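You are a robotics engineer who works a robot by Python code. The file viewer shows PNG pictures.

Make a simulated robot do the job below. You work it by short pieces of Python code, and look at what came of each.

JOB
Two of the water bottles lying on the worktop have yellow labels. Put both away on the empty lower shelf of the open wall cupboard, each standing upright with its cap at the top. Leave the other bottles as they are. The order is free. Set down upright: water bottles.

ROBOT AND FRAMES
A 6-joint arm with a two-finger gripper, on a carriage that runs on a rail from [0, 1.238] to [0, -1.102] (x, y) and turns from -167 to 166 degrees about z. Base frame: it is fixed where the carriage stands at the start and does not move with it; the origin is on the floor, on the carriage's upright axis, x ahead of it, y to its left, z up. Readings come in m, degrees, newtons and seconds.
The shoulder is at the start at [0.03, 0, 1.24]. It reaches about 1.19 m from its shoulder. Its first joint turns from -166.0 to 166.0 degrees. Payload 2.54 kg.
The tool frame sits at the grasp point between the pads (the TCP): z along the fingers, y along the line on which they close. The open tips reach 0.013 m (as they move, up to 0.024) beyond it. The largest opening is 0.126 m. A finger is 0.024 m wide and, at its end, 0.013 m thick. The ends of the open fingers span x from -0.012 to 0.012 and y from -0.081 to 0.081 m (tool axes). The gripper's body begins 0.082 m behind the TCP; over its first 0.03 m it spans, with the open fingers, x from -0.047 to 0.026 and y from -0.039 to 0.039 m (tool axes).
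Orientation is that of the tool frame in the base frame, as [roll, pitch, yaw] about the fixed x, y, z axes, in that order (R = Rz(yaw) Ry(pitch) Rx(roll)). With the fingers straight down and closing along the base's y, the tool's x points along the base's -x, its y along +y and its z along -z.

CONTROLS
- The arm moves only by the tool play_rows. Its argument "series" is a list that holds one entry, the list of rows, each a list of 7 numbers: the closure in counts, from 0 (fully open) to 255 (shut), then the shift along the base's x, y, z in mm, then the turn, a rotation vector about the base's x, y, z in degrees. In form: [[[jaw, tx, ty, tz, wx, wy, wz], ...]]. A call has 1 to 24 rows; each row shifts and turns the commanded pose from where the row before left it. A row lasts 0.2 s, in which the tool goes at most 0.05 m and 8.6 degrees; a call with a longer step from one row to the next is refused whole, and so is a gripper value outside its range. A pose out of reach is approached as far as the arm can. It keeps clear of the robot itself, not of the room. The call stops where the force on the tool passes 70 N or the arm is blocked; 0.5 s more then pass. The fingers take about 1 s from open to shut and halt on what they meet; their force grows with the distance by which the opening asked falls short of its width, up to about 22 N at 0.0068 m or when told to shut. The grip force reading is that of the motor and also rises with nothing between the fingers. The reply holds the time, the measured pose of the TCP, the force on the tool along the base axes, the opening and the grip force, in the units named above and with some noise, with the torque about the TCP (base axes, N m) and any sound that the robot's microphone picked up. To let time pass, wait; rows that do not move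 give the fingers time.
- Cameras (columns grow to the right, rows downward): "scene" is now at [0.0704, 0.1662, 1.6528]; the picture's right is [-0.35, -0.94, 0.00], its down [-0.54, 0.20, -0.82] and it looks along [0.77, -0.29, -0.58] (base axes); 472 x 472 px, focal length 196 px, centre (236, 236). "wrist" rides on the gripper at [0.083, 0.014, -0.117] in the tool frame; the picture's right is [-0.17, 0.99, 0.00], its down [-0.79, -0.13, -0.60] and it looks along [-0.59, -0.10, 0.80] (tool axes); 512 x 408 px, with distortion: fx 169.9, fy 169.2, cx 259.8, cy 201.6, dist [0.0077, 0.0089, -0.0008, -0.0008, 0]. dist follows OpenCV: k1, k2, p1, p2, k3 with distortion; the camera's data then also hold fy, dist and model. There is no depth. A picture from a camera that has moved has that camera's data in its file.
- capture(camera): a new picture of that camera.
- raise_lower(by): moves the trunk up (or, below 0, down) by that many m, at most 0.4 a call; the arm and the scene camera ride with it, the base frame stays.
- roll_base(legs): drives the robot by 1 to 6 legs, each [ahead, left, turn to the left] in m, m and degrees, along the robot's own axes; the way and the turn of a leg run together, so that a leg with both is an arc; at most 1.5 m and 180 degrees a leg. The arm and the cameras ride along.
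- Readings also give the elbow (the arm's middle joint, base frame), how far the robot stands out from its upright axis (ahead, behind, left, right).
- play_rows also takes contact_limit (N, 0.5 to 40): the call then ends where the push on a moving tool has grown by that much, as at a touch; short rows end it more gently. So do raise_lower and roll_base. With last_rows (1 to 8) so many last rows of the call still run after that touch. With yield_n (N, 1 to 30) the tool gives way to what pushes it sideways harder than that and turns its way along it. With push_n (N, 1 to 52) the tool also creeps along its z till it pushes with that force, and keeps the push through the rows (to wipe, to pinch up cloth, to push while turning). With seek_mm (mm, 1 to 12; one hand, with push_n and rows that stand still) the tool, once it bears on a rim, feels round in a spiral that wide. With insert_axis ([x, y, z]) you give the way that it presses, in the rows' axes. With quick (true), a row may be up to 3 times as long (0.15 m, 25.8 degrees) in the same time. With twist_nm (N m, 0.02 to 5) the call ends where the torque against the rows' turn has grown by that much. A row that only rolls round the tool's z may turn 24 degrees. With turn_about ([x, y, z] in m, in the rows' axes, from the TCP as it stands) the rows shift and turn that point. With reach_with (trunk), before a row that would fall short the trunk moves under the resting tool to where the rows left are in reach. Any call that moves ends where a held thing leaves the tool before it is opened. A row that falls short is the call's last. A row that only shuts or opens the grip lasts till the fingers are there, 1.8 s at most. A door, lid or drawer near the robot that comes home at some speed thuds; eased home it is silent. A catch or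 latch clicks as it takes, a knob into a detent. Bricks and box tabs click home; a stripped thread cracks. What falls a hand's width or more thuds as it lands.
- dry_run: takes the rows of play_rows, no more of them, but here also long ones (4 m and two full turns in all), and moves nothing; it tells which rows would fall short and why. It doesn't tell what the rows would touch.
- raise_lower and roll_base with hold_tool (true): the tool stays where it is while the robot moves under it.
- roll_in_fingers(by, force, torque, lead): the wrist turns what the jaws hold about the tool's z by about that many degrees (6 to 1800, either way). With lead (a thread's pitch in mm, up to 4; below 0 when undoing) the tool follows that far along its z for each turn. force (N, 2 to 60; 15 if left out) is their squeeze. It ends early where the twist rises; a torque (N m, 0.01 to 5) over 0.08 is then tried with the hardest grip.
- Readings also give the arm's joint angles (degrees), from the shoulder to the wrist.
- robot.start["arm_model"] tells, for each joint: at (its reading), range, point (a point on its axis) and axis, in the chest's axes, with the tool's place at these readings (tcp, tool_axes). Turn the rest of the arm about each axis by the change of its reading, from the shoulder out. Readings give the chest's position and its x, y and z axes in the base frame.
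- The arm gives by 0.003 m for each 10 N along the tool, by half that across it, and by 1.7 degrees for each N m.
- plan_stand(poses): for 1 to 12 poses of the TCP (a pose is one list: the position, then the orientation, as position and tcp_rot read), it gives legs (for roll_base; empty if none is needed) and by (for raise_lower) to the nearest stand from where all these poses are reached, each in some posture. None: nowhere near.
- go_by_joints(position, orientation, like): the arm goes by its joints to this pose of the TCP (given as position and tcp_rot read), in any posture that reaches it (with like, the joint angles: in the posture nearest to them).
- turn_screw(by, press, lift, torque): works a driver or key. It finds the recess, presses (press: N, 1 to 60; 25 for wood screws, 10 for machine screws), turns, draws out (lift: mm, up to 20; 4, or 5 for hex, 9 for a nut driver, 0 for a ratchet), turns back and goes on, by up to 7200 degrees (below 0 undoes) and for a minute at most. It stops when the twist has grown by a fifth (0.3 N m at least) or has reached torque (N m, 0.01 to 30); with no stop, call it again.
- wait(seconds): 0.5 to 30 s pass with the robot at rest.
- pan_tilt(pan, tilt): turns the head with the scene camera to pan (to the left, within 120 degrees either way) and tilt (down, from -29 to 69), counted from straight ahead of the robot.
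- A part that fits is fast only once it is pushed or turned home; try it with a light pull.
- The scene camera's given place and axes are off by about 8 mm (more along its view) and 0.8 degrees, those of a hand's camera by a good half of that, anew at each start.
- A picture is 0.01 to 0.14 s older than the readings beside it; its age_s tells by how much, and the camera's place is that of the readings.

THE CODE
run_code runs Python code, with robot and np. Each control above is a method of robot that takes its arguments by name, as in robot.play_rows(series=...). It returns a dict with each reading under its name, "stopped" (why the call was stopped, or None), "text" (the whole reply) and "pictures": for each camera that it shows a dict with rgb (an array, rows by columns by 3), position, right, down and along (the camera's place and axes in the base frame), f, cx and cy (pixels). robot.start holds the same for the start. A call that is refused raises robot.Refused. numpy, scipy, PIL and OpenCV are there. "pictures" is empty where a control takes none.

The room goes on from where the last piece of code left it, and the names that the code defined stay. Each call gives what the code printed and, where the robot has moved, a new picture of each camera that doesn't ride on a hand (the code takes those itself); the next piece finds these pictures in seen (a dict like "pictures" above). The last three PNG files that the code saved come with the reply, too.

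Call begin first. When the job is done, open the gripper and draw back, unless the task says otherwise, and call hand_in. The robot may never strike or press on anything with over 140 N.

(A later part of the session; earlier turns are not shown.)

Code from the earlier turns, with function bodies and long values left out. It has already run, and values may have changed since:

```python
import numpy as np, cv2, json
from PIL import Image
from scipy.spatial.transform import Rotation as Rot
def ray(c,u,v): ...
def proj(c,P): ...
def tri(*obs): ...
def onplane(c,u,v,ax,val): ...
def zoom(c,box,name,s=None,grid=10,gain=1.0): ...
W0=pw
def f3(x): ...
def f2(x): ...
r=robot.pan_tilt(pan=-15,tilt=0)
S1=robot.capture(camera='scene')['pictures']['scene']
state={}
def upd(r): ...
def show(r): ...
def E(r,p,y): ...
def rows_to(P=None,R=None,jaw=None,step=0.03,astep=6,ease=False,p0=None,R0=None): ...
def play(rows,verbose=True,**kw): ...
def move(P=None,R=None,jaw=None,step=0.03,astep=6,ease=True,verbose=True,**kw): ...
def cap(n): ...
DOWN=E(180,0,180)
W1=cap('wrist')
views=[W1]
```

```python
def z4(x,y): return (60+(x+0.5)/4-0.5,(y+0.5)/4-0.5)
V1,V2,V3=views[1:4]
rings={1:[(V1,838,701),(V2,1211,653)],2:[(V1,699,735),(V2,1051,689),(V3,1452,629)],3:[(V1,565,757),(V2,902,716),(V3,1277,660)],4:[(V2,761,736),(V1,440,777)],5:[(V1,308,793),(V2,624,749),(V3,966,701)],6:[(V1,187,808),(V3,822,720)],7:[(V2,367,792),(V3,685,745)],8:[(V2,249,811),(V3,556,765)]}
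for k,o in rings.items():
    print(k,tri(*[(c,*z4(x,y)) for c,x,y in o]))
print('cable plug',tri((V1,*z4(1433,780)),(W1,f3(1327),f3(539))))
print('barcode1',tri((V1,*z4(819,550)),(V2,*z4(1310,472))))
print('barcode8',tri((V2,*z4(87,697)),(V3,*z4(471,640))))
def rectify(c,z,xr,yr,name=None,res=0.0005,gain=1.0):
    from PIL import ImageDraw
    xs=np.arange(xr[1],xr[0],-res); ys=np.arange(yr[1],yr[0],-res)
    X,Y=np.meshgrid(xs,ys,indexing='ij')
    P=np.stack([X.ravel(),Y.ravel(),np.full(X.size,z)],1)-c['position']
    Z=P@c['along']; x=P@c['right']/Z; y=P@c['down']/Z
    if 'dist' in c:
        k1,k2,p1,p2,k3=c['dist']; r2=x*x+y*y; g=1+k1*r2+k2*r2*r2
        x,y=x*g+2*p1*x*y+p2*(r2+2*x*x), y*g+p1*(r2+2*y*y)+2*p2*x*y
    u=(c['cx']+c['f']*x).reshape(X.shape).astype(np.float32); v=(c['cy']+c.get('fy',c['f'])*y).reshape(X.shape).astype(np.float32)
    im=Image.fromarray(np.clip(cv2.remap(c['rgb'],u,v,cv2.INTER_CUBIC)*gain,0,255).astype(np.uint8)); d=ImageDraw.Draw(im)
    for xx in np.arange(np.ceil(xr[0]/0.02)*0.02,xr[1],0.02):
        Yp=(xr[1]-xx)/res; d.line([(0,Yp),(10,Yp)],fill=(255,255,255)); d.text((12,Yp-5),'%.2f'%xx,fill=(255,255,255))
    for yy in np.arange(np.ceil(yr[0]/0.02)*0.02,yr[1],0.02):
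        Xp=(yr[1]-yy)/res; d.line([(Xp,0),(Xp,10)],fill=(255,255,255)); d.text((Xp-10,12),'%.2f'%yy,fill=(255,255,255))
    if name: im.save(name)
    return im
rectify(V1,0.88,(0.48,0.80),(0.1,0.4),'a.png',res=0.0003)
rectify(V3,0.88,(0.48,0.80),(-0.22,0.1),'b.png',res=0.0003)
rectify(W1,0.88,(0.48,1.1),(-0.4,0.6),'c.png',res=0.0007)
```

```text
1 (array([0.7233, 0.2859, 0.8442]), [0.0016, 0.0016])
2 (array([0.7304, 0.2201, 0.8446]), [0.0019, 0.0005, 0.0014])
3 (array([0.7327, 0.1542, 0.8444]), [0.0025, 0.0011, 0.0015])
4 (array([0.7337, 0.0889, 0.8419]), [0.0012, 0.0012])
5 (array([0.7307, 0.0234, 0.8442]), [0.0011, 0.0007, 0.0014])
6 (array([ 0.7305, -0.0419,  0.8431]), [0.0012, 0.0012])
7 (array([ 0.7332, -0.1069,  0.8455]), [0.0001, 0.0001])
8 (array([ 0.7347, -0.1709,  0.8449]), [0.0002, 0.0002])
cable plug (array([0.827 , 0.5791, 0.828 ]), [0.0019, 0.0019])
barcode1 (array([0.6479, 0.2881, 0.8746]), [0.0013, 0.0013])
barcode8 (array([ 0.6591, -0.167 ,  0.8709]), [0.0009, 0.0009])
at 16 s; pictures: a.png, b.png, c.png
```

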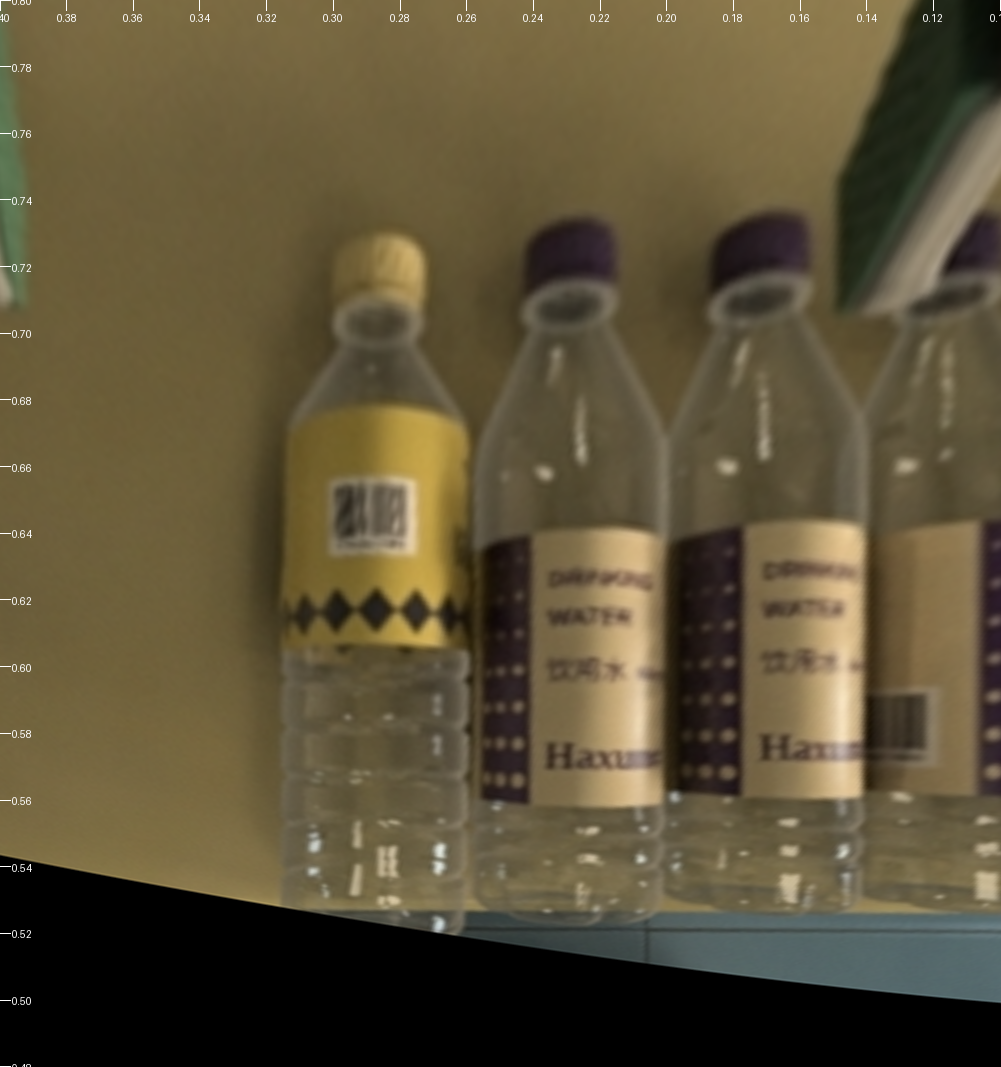

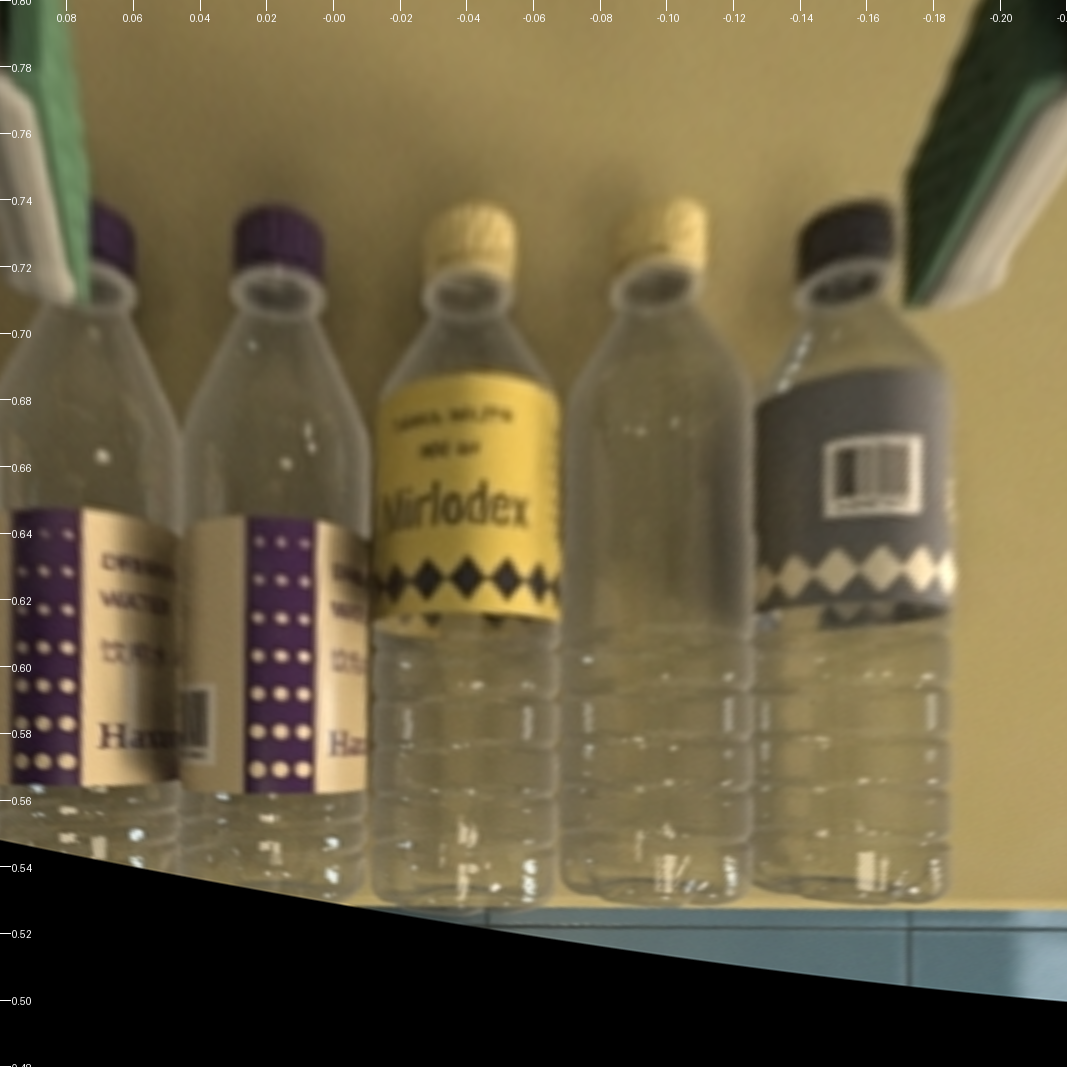

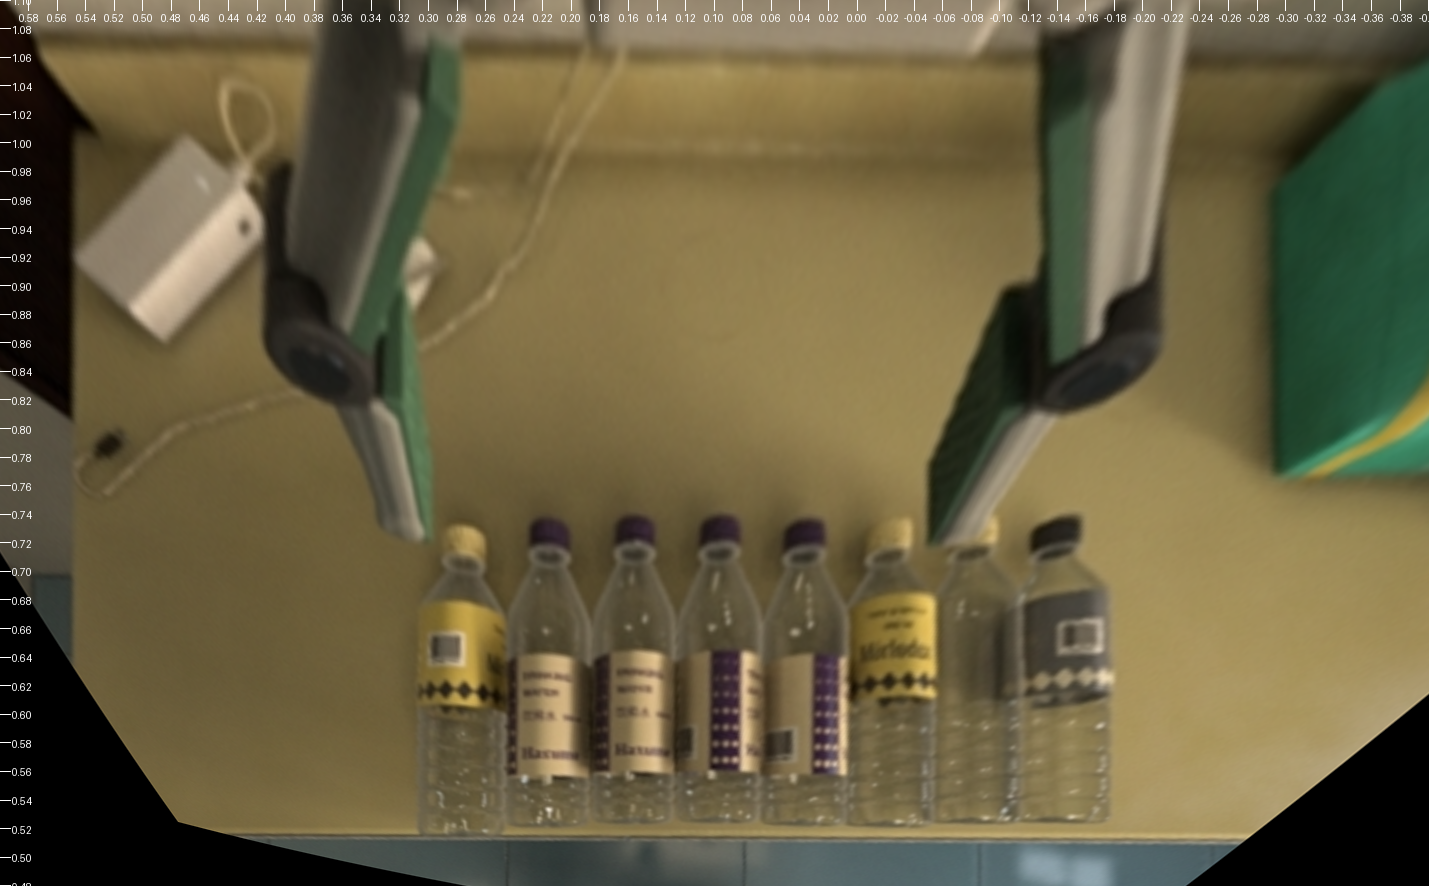

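```python
rectify(V1,0.843,(0.48,0.80),(0.1,0.4),'a.png',res=0.0003)
rectify(V3,0.843,(0.48,0.80),(-0.22,0.1),'b.png',res=0.0003)
rectify(W0,0.812,(0.45,1.1),(-0.5,0.7),'c.png',res=0.001)
```

```text
at 16 s; pictures: a.png, b.png, c.png
```

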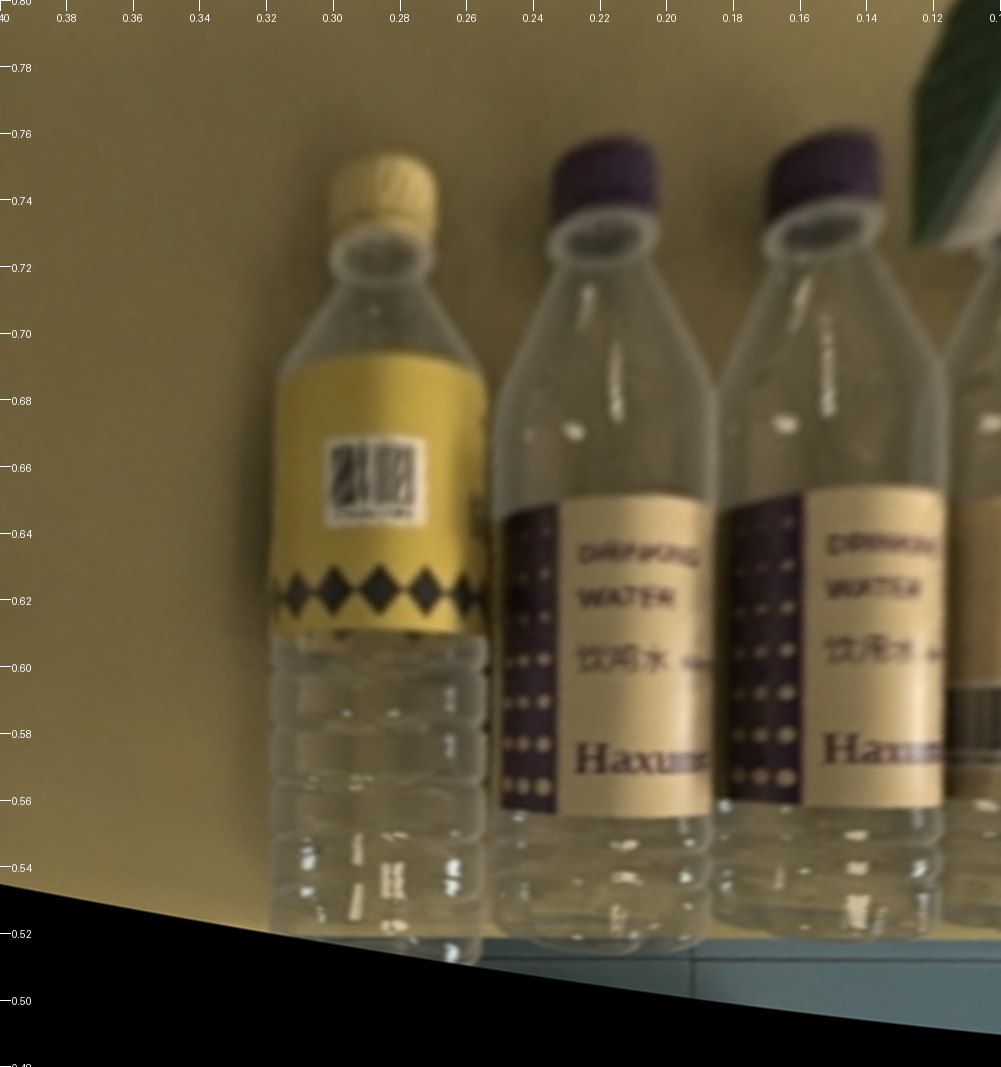

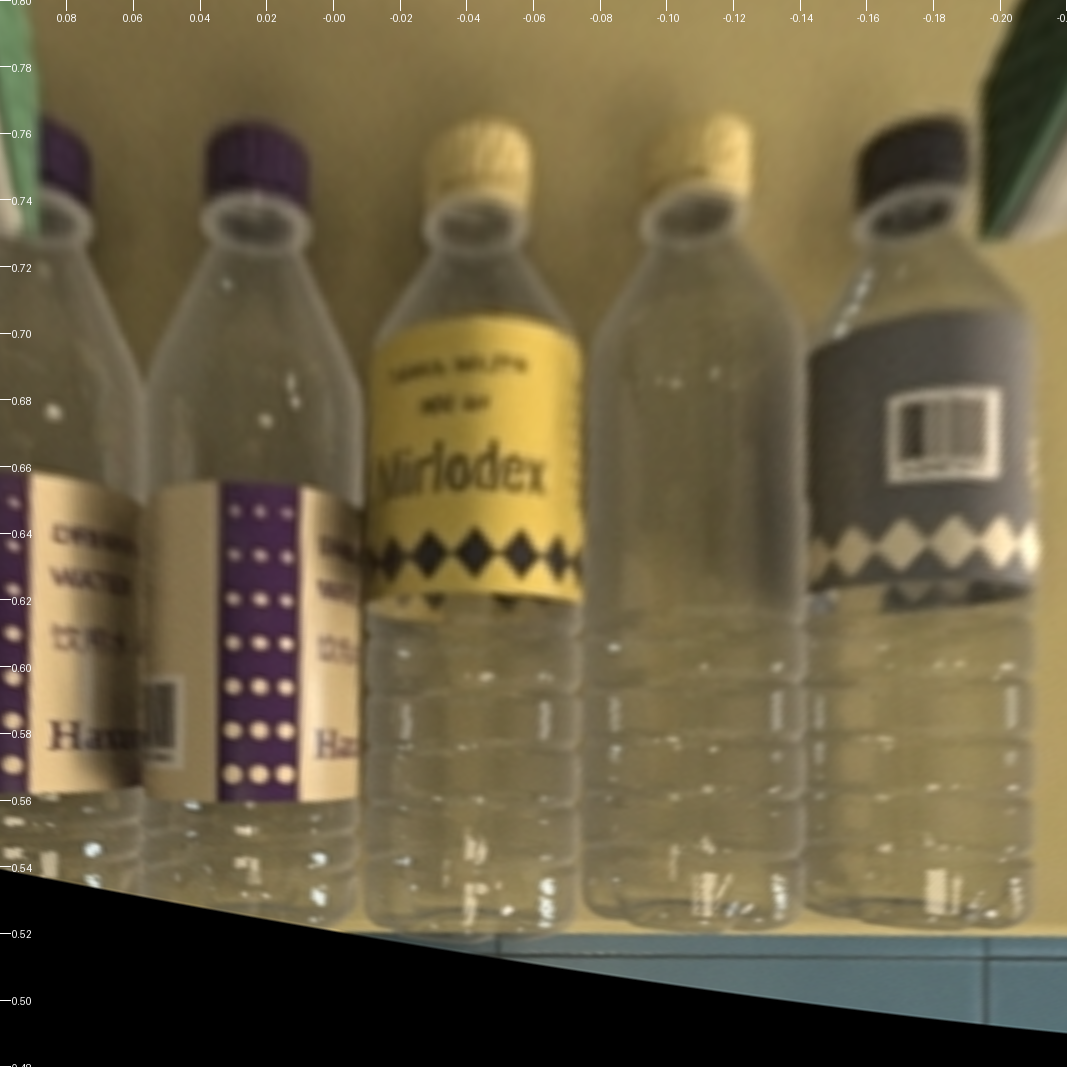

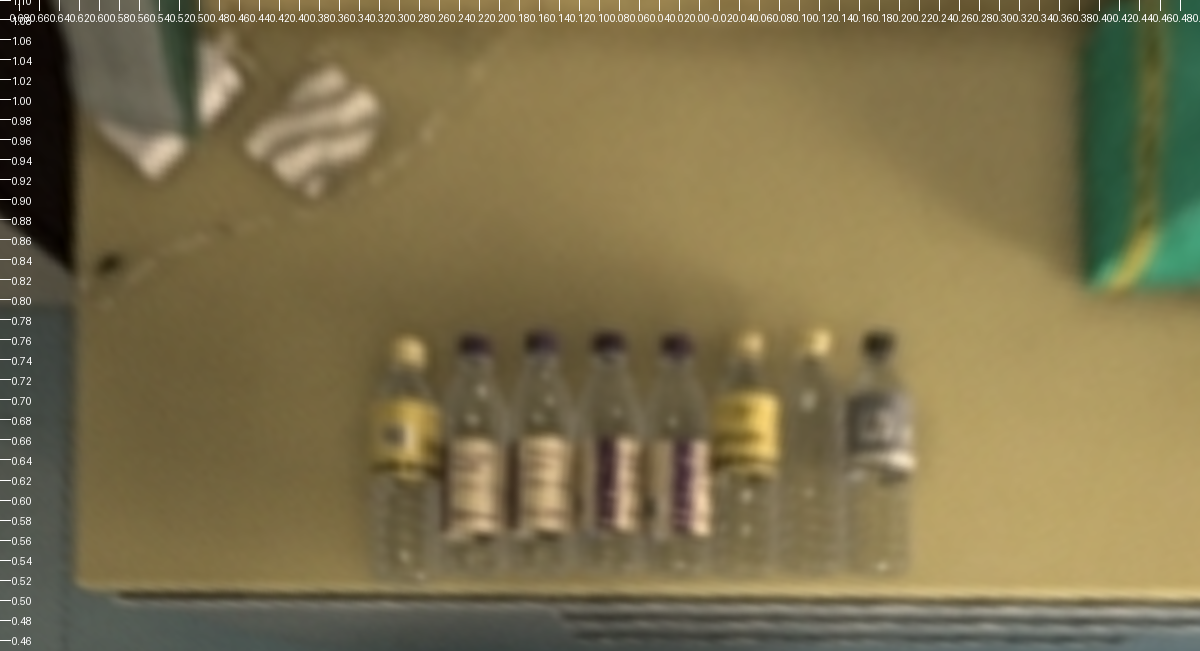

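```python
move([0.737,0.286,0.96],DOWN,jaw=140,verbose=False)
r=move([0.737,0.286,0.90],DOWN,step=0.015)
robot.wait(seconds=0.5)
H1=cap('wrist')
zoom(H1,(130,60,390,300),'a.png',s=5,grid=10)
print(proj(H1,[state['p'],[0.7233,0.2859,0.844],[0.737,0.286,0.844]]))
```

```text
{'stopped': None, 'clock': 21.5, 'position': [0.7371, 0.285, 0.8983], 'tcp_rot': [-179.9, 0.0, -180.0], 'force': [-0.7, -0.2, -0.1], 'wrist_torque': [0.01, 0.01, -0.01], 'grip_width': 0.0552, 'grasp_force': 0.2, 'joint angles': [-22.1, 62.2, 0.0, 139.5, -0.2, 90.1, 22.1], 'elbow': [0.3983, 0.1491, 1.4482]}
  >> joints allow a turn about the tool's z of: [150.0, -190.0]
[[257.85051124 196.15724017]
 [257.05406815 156.09715399]
 [259.32395745 167.85993682]]
at 22 s; pictures: scene, a.png
```

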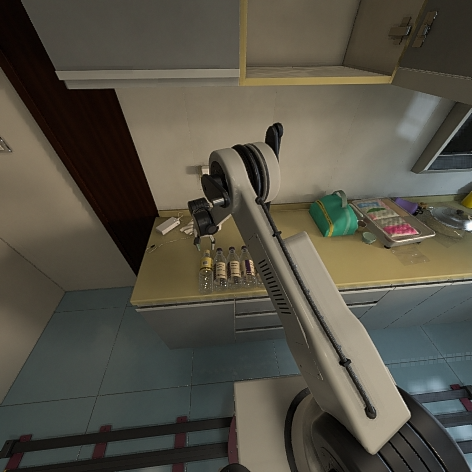

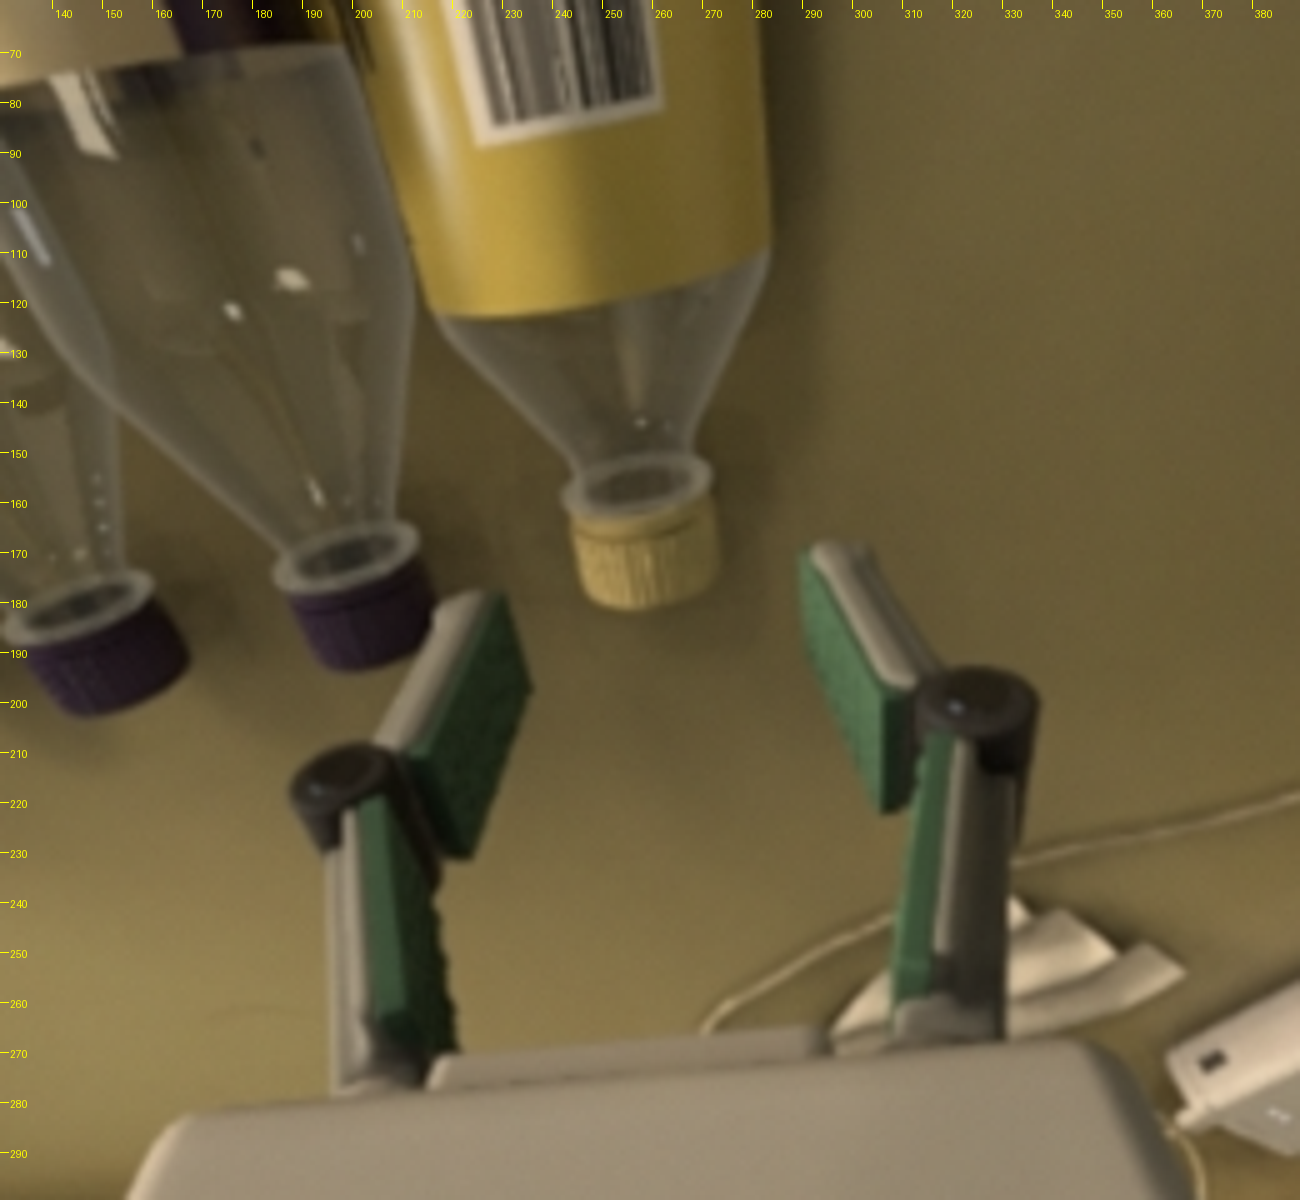

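```python
def tp(v): return state['p']+state['R'].apply(v)
for z in (0.02,0.024):
    print(z,proj(H1,[tp([x,y,z]) for x in (0.012,-0.012) for y in (-0.0276,0.0276)]).round(1).tolist())
r=move([0.736,0.286,0.848],DOWN,step=0.01,contact_limit=4)
robot.wait(seconds=0.5)
H2=cap('wrist')
zoom(H2,(130,60,390,300),'a.png',s=5,grid=10)
print(proj(H2,[state['p'],[0.7233,0.2859,0.844],[0.737,0.286,0.844]]))
```

```text
0.02 [[226.1, 177.2], [286.5, 168.1], [232.9, 198.1], [288.3, 190.5]]
0.024 [[226.8, 175.1], [286.0, 166.1], [233.4, 195.9], [287.8, 188.3]]
{'stopped': None, 'clock': 24.8, 'position': [0.7367, 0.2871, 0.8478], 'tcp_rot': [-179.9, 0.0, -180.0], 'force': [0.5, 0.6, -0.7], 'wrist_torque': [-0.02, -0.01, 0.01], 'grip_width': 0.0552, 'grasp_force': 0.1, 'joint angles': [-22.2, 67.4, 0.0, 142.6, -0.2, 90.1, 22.2], 'elbow': [0.4106, 0.1562, 1.4099]}
  >> joints allow a turn about the tool's z of: [150.0, -190.0]
[[258.60744599 196.8700762 ]
 [254.43527135 181.28617445]
 [257.45622382 194.81108665]]
at 25 s; pictures: scene, a.png
```

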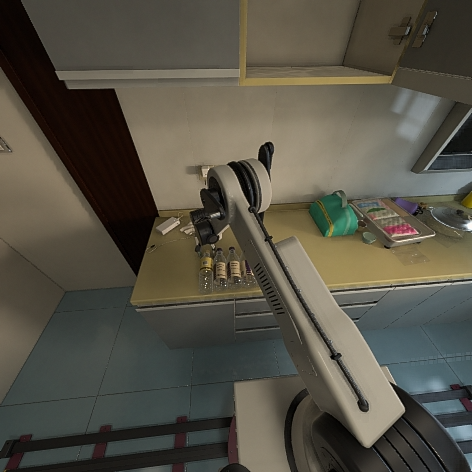

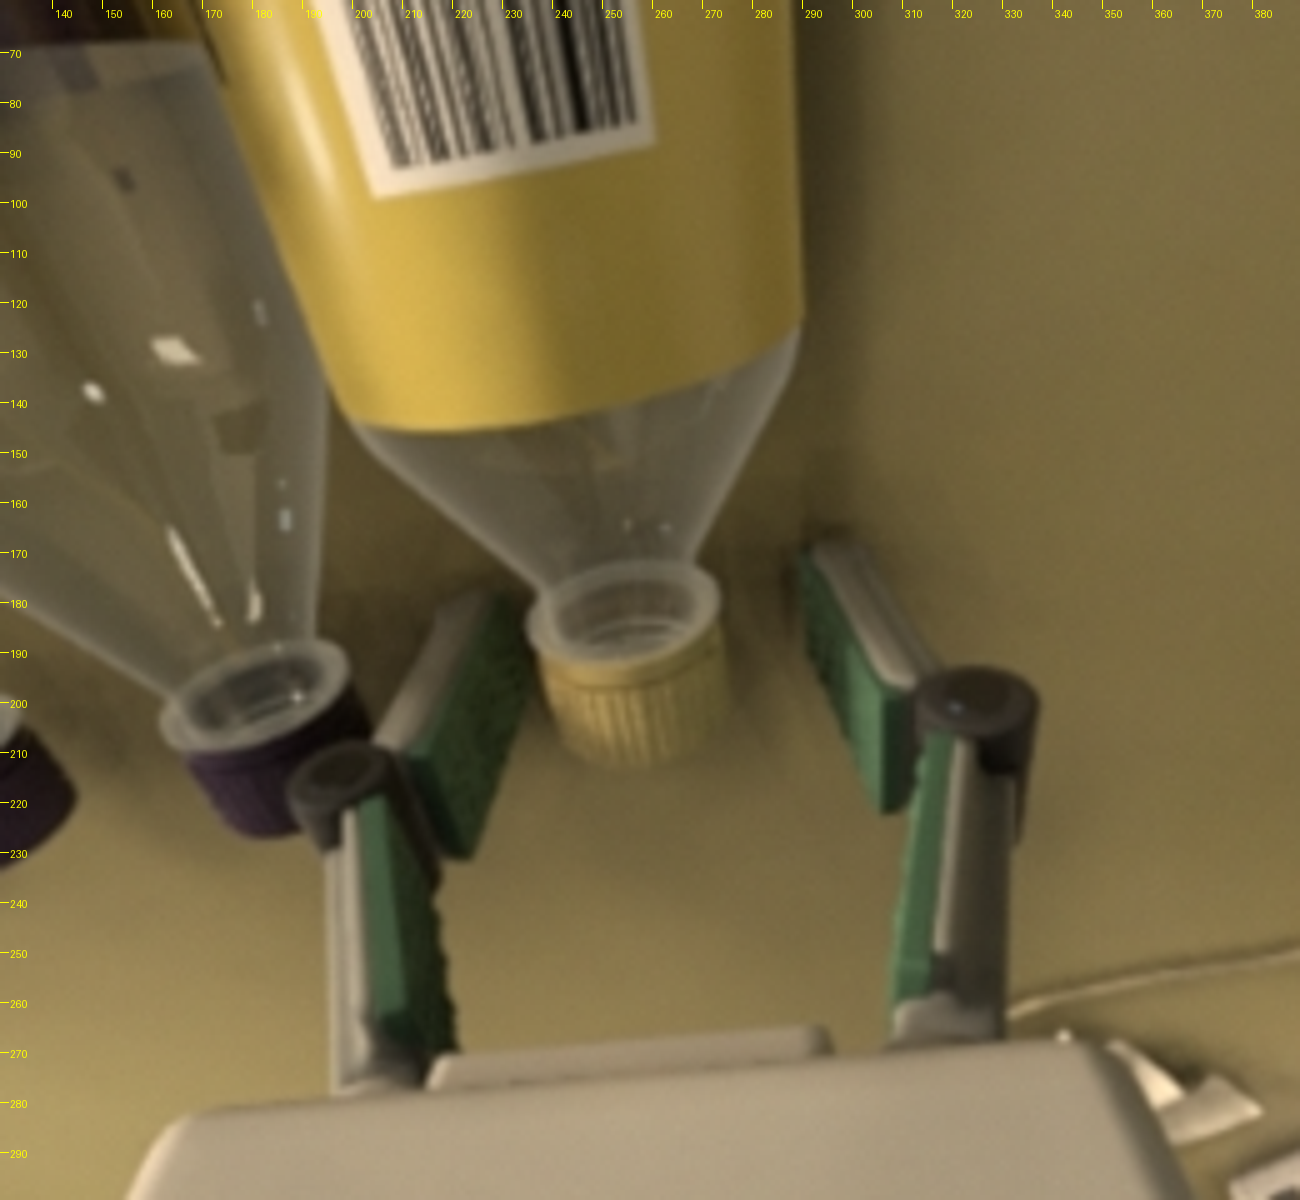

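```python
r=play([[140,0,-2.5,0,0,0,0],[140,0,0,0,0,0,0]],verbose=False)
r0=robot.wait(seconds=1); print('F0',r0['force'],r0['wrist_torque'])
r=play([[j,0,0,0,0,0,0] for j in (160,175,185,195,205,220,255,255)])
r1=robot.wait(seconds=1); print('F1',r1['force'],r1['wrist_torque'])
r=play([[255,0,0,2,0,0,0]]*3+[[255,0,0,0,0,0,0]])
r1=robot.wait(seconds=1.5); print('F2',r1['force'],r1['wrist_torque'])
H3=cap('wrist')
zoom(H3,(0,0,512,300),'a.png',s=3,grid=20)
```

```text
F0 [0.2, 0.1, -0.2] [0.01, 0.02, -0.01]
{'stopped': None, 'clock': 28.9, 'position': [0.7366, 0.2853, 0.8488], 'tcp_rot': [179.7, -0.2, 180.0], 'force': [0.3, 0.2, 2.6], 'wrist_torque': [0.0, 0.1, -0.02], 'grip_width': 0.0192, 'grasp_force': 20.9, 'joint angles': [-21.9, 67.3, 0.0, 142.8, 0.3, 90.0, 21.9], 'elbow': [0.4121, 0.1543, 1.4111]}
  >> mean force: [-0.04, 0.09, 0.4]
  >> joints allow a turn about the tool's z of: [150.0, -190.0]
F1 [1.3, 0.0, 2.2] [0.01, 0.1, -0.04]
{'stopped': None, 'clock': 31.0, 'position': [0.7373, 0.2842, 0.8533], 'tcp_rot': [179.7, -0.1, 180.0], 'force': [0.2, 0.2, 0.4], 'wrist_torque': [0.01, 0.01, -0.02], 'grip_width': 0.0207, 'grasp_force': 0.1, 'joint angles': [-21.9, 66.6, 0.0, 142.6, 0.3, 89.9, 21.9], 'elbow': [0.4112, 0.1529, 1.4198]}
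  >> joints allow a turn about the tool's z of: [150.0, -190.0]
F2 [0.1, -0.4, -0.1] [0.0, -0.02, 0.0]
at 33 s; pictures: scene, a.png
```

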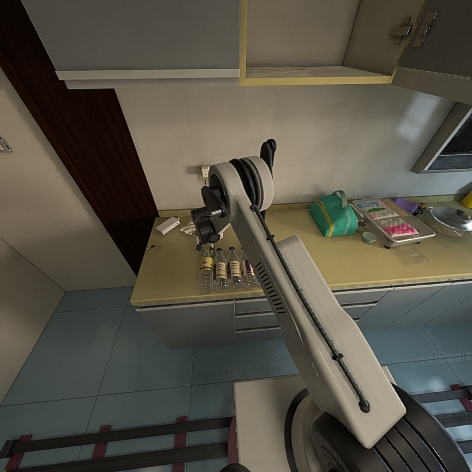

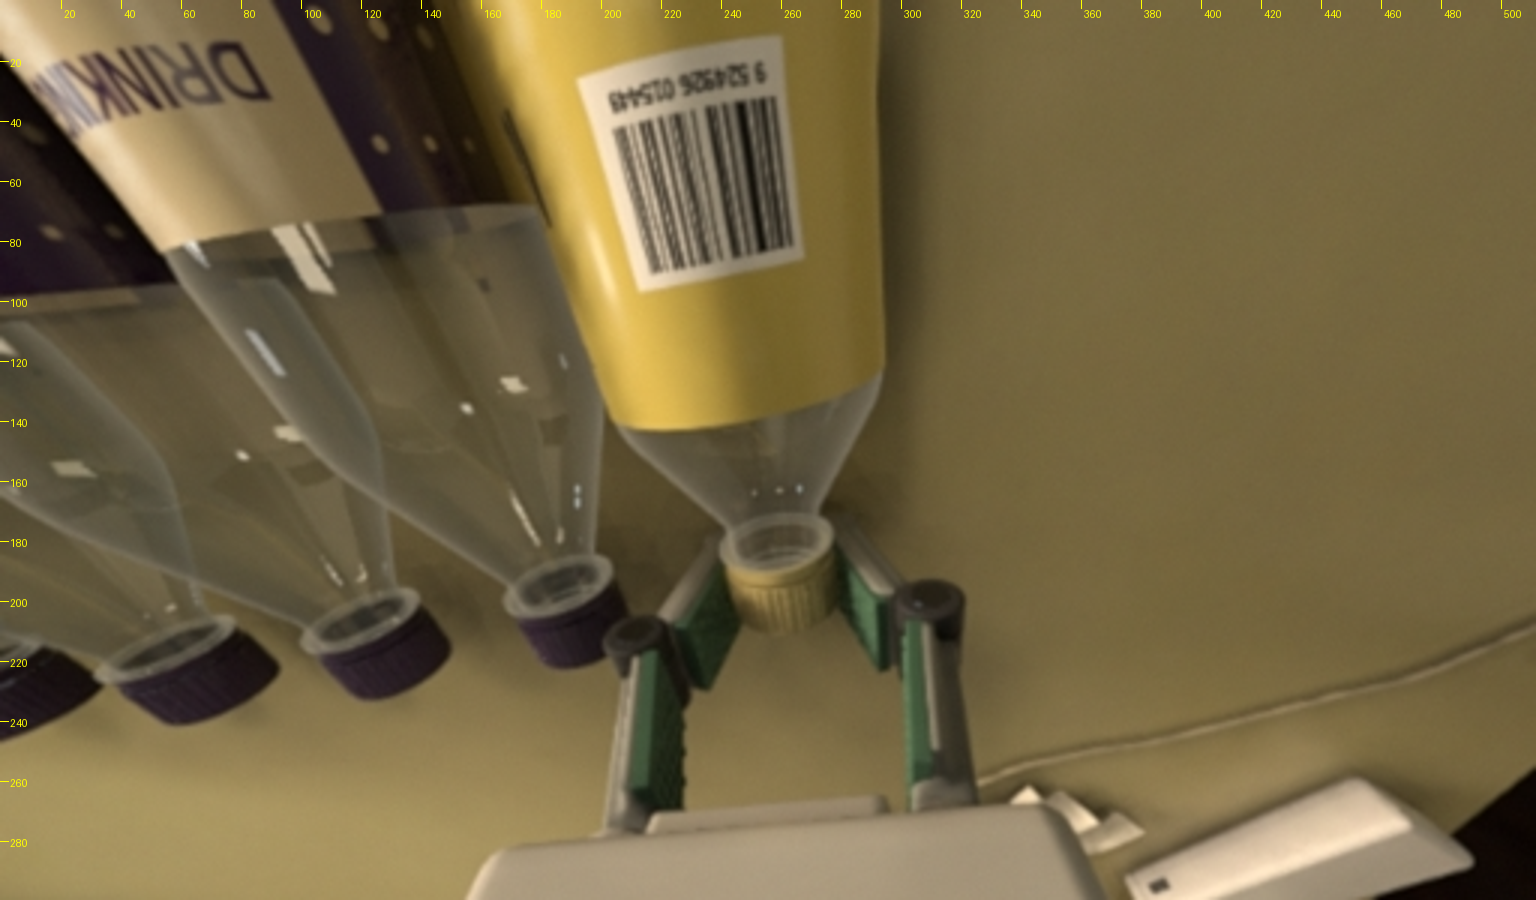

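```python
print(r1['text'])
r=play([[255,0,0,0,0,0,0]]*4)
print(r['text'])
H3=cap('wrist')
zoom(H3,(190,140,340,280),'a.png',s=8,grid=10,gain=1.3)
print(proj(H3,[tp([0.012,y,z]) for z in (0.022,0,-0.02) for y in (-0.0104,0.0104)]).round(1).tolist())
```

```text
clock: 32.5
position: [0.7364, 0.2851, 0.8547]
tcp_rot: [179.7, -0.1, 180.0]
force: [0.1, -0.4, -0.1]
mean force: [0.21, 0.14, 0.0]
wrist_torque: [0.0, -0.02, 0.0]
grip_width: 0.0203
grasp_force: 21.5
joint angles: [-21.9, 66.6, 0.0, 142.5, 0.3, 89.9, 21.9]
elbow: [0.4112, 0.1529, 1.4198]
trunk travel left (down, up): [-0.461, 0.029]
robot x, y, heading: [0.0022, 0.0019, -0.1]
stands out: [0.786, 0.237, 1.468, 1.332]
chest position: [0.0001, 0.0006, 1.2404]
chest axes: [[1.0, 0.0, 0.0], [0.0, 1.0, 0.0], [0.0, 0.0, 1.0]]
head pan, tilt: [-5.0, 44.9]
{'stopped': None, 'clock': 33.4, 'position': [0.7364, 0.2851, 0.8547], 'tcp_rot': [179.7, -0.1, 180.0], 'force': [-0.8, -0.7, 0.0], 'wrist_torque': [-0.01, 0.0, -0.02], 'grip_width': 0.0203, 'grasp_force': 21.4, 'joint angles': [-21.9, 66.6, 0.0, 142.5, 0.3, 89.9, 21.9], 'elbow': [0.4112, 0.1529, 1.4198]}
  >> mean force: [-0.07, -0.13, -0.21]
  >> joints allow a turn about the tool's z of: [150.0, -190.0]
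clock: 33.4
position: [0.7364, 0.2851, 0.8547]
tcp_rot: [179.7, -0.1, 180.0]
force: [-0.8, -0.7, 0.0]
mean force: [-0.07, -0.13, -0.21]
wrist_torque: [-0.01, 0.0, -0.02]
grip_width: 0.0203
grasp_force: 21.4
joint angles: [-21.9, 66.6, 0.0, 142.5, 0.3, 89.9, 21.9]
elbow: [0.4112, 0.1529, 1.4198]
joints allow a turn about the tool's z of: [150.0, -190.0]
trunk travel left (down, up): [-0.461, 0.029]
robot x, y, heading: [0.0022, 0.0019, -0.1]
stands out: [0.786, 0.238, 1.468, 1.332]
chest position: [0.0001, 0.0006, 1.2404]
chest axes: [[1.0, 0.0, 0.0], [0.0, 1.0, 0.0], [0.0, 0.0, 1.0]]
head pan, tilt: [-5.0, 44.9]
[[247.5, 176.0], [270.1, 172.6], [245.9, 189.0], [271.4, 185.3], [244.1, 204.0], [273.0, 200.1]]
at 33 s; pictures: scene, a.png
```

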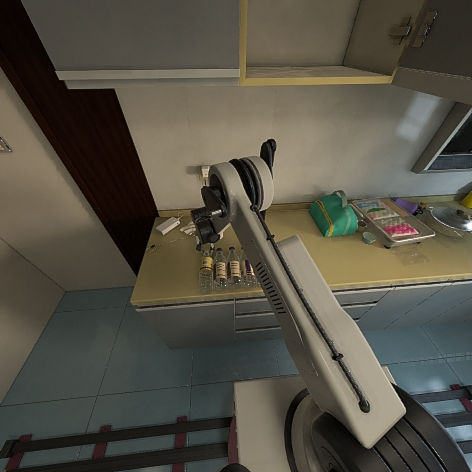

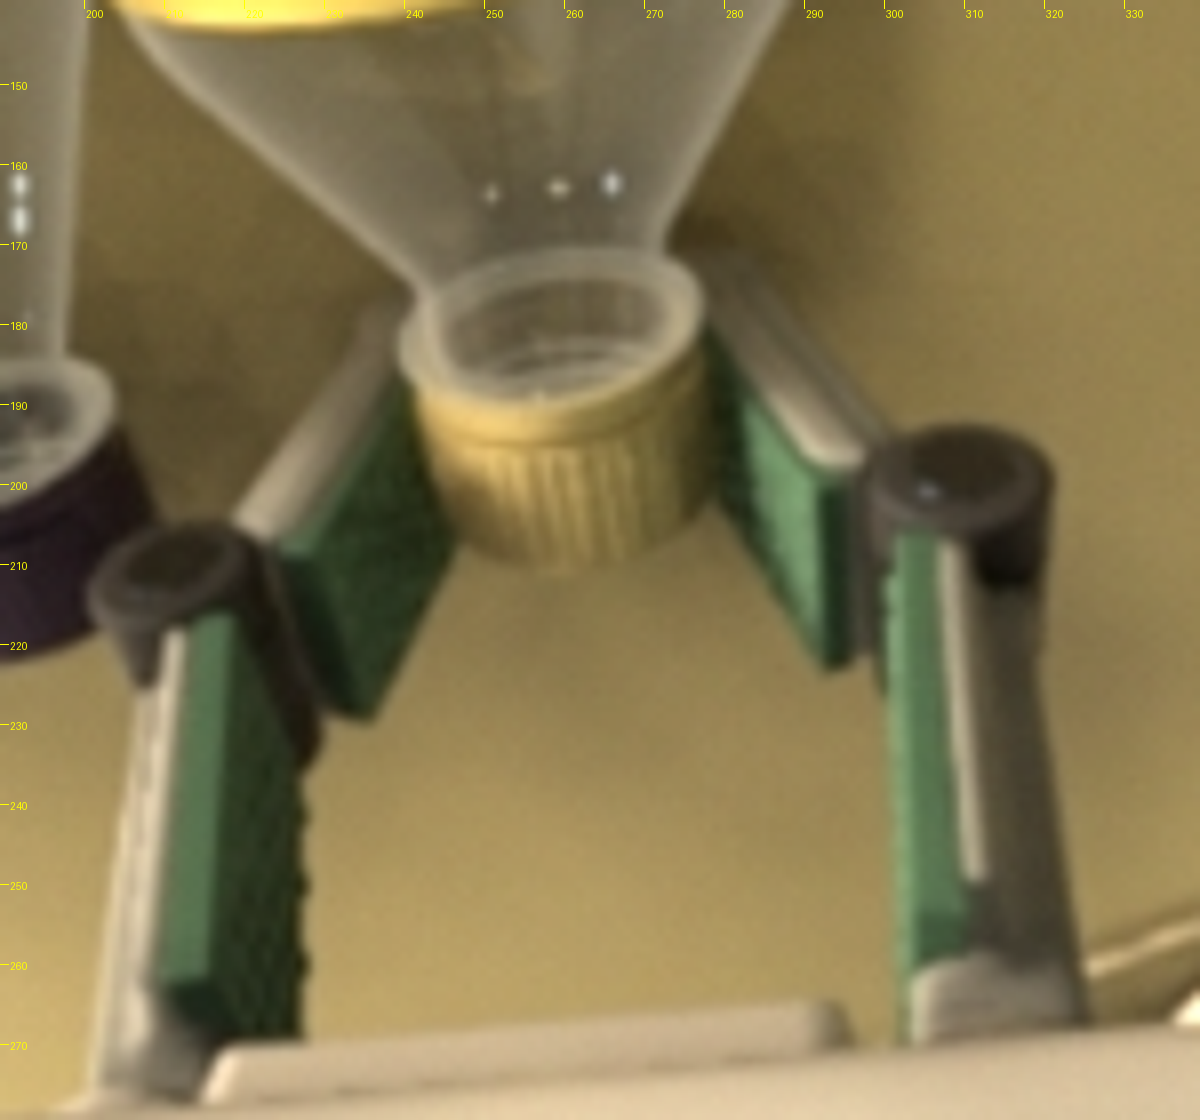

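```python
r=play([[255,0,1,3,0,0,0]]*5+[[255,0,1.5,6,0,0,0]]*8+[[255,0,0,0,0,0,0]]*3)
r1=robot.wait(seconds=2); print(r1['text'].split('\n')[3:8])
H4=cap('wrist'); S3=cap('scene')
zoom(H4,(0,0,512,300),'a.png',s=3,grid=20)
zoom(S3,(160,190,280,310),'b.png',s=9,grid=10,gain=1.3)
```

```text
{'stopped': None, 'clock': 36.7, 'position': [0.7371, 0.303, 0.9179], 'tcp_rot': [179.7, 0.2, -179.9], 'force': [-0.1, 0.0, -0.5], 'wrist_torque': [-0.02, -0.02, -0.01], 'grip_width': 0.0203, 'grasp_force': 21.8, 'joint angles': [-23.1, 60.8, 0.0, 137.8, 0.3, 89.8, 23.1], 'elbow': [0.3864, 0.1504, 1.4585]}
  >> mean force: [0.15, -0.01, -0.01]
  >> joints allow a turn about the tool's z of: [150.0, -190.0]
['force: [-0.2, -0.9, -1.1]', 'mean force: [-0.16, -0.13, -0.21]', 'wrist_torque: [-0.03, -0.03, -0.02]', 'grip_width: 0.0203', 'grasp_force: 21.4']
at 39 s; pictures: scene, a.png, b.png
```

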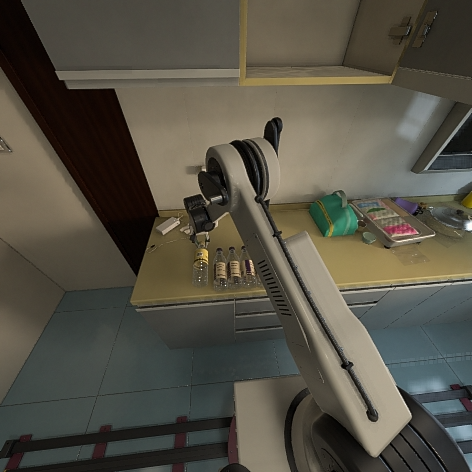

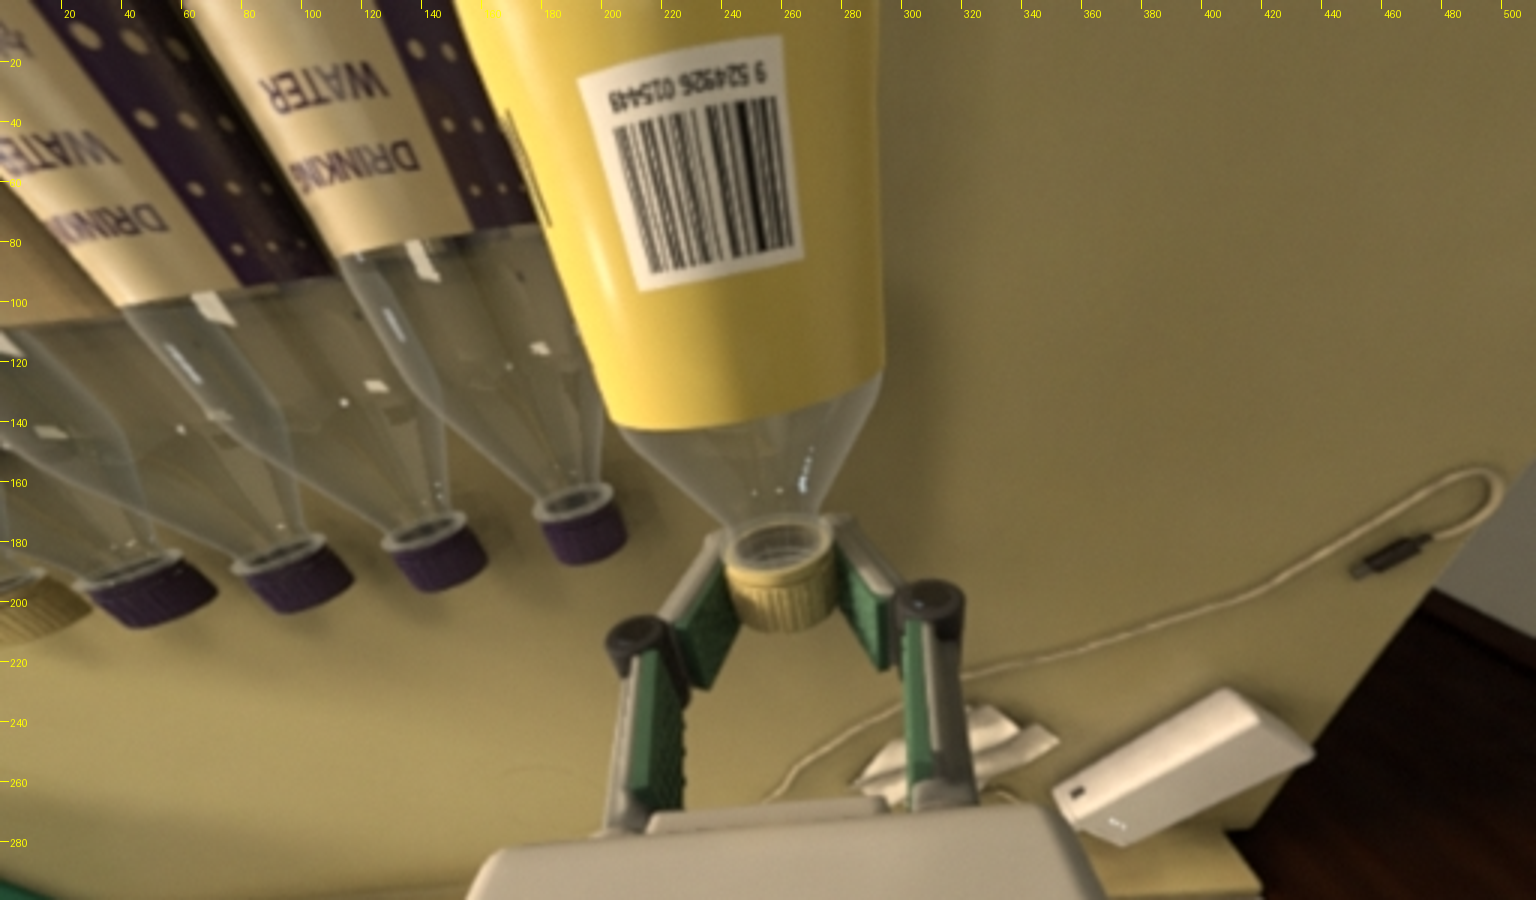

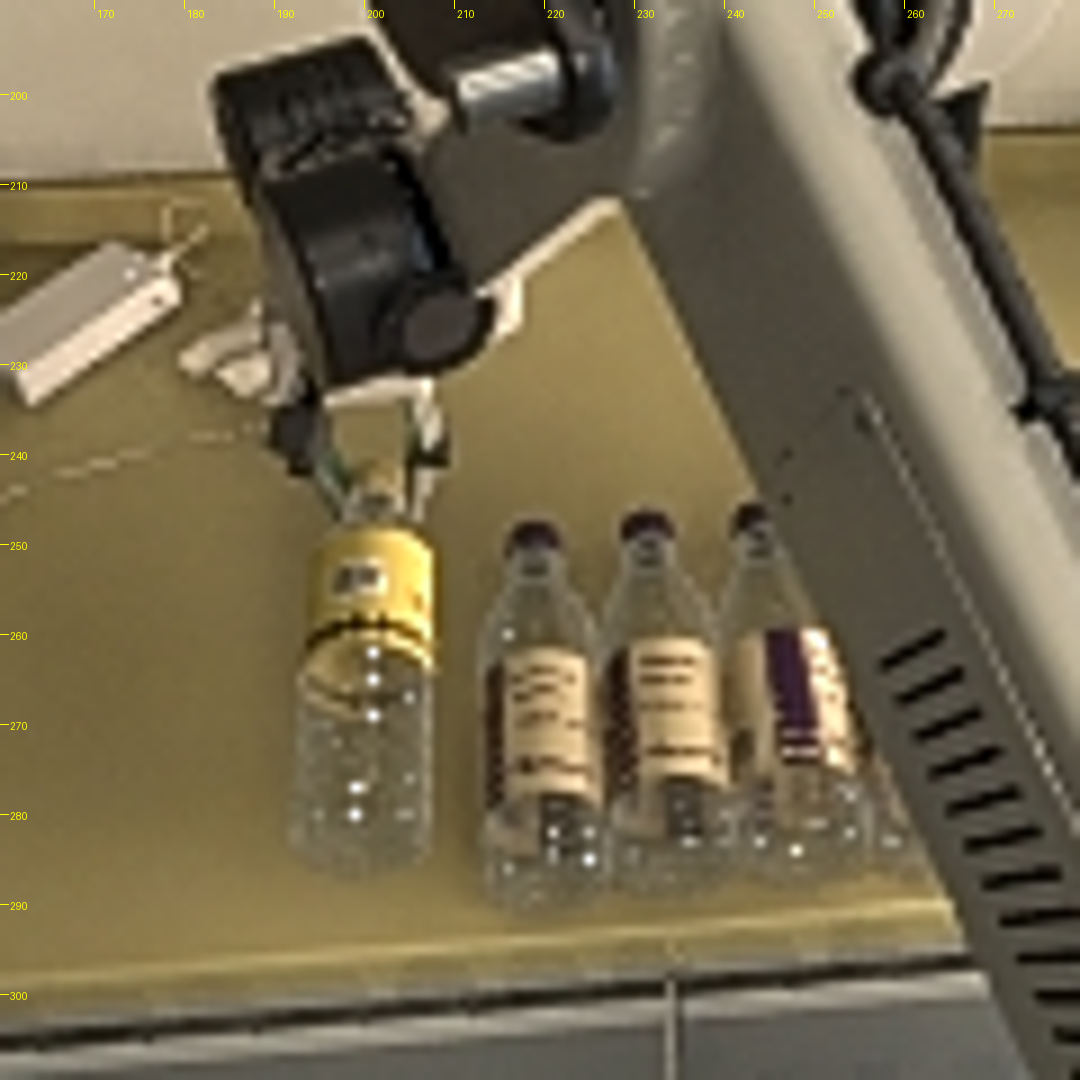

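```python
move([0.66,0.28,1.15],DOWN,step=0.025,verbose=False)
r=upd(robot.roll_base(legs=[[0,0.15,0]])); show(r); print(r['robot x, y, heading'])
HOR=Rot.from_rotvec([0,-90,0],degrees=True)*DOWN
print(HOR.as_matrix().round(2))
def dry(poses,jaw=255):
    p0,R0=state['p'],state['R']; rows=[]
    for P,R in poses:
        rows.append([jaw]+list((np.array(P)-p0)*1000)+list((R*R0.inv()).as_rotvec(degrees=True))); p0=np.array(P);R0=R
    return robot.dry_run(series=[[[float(x) for x in r_] for r_ in rows]])['text']
print(dry([([0.60,-0.08,1.15],DOWN),([0.66,-0.08,1.35],HOR),([0.62,-0.08,1.5],HOR),([0.62,-0.08,1.81],HOR),([0.62,-0.17,1.81],HOR),([0.86,-0.17,1.81],HOR),([0.86,-0.17,1.78],HOR)]))
```

```text
{'stopped': None, 'clock': 47.3, 'position': [0.6589, 0.43, 1.1502], 'tcp_rot': [-179.8, 0.0, -180.0], 'force': [0.5, 0.8, 0.4], 'wrist_torque': [-0.01, -0.05, -0.01], 'grip_width': 0.0203, 'grasp_force': 21.9, 'joint angles': [-24.0, 33.2, 0.0, 123.6, -0.2, 90.0, 24.0], 'elbow': [0.2533, 0.25, 1.6154]}
[-0.0008, 0.1497, 0.0]
[[-0. -0.  1.]
 [ 0.  1.  0.]
 [-1.  0. -0.]]
every row is in reach
at 47 s; pictures: scene
```

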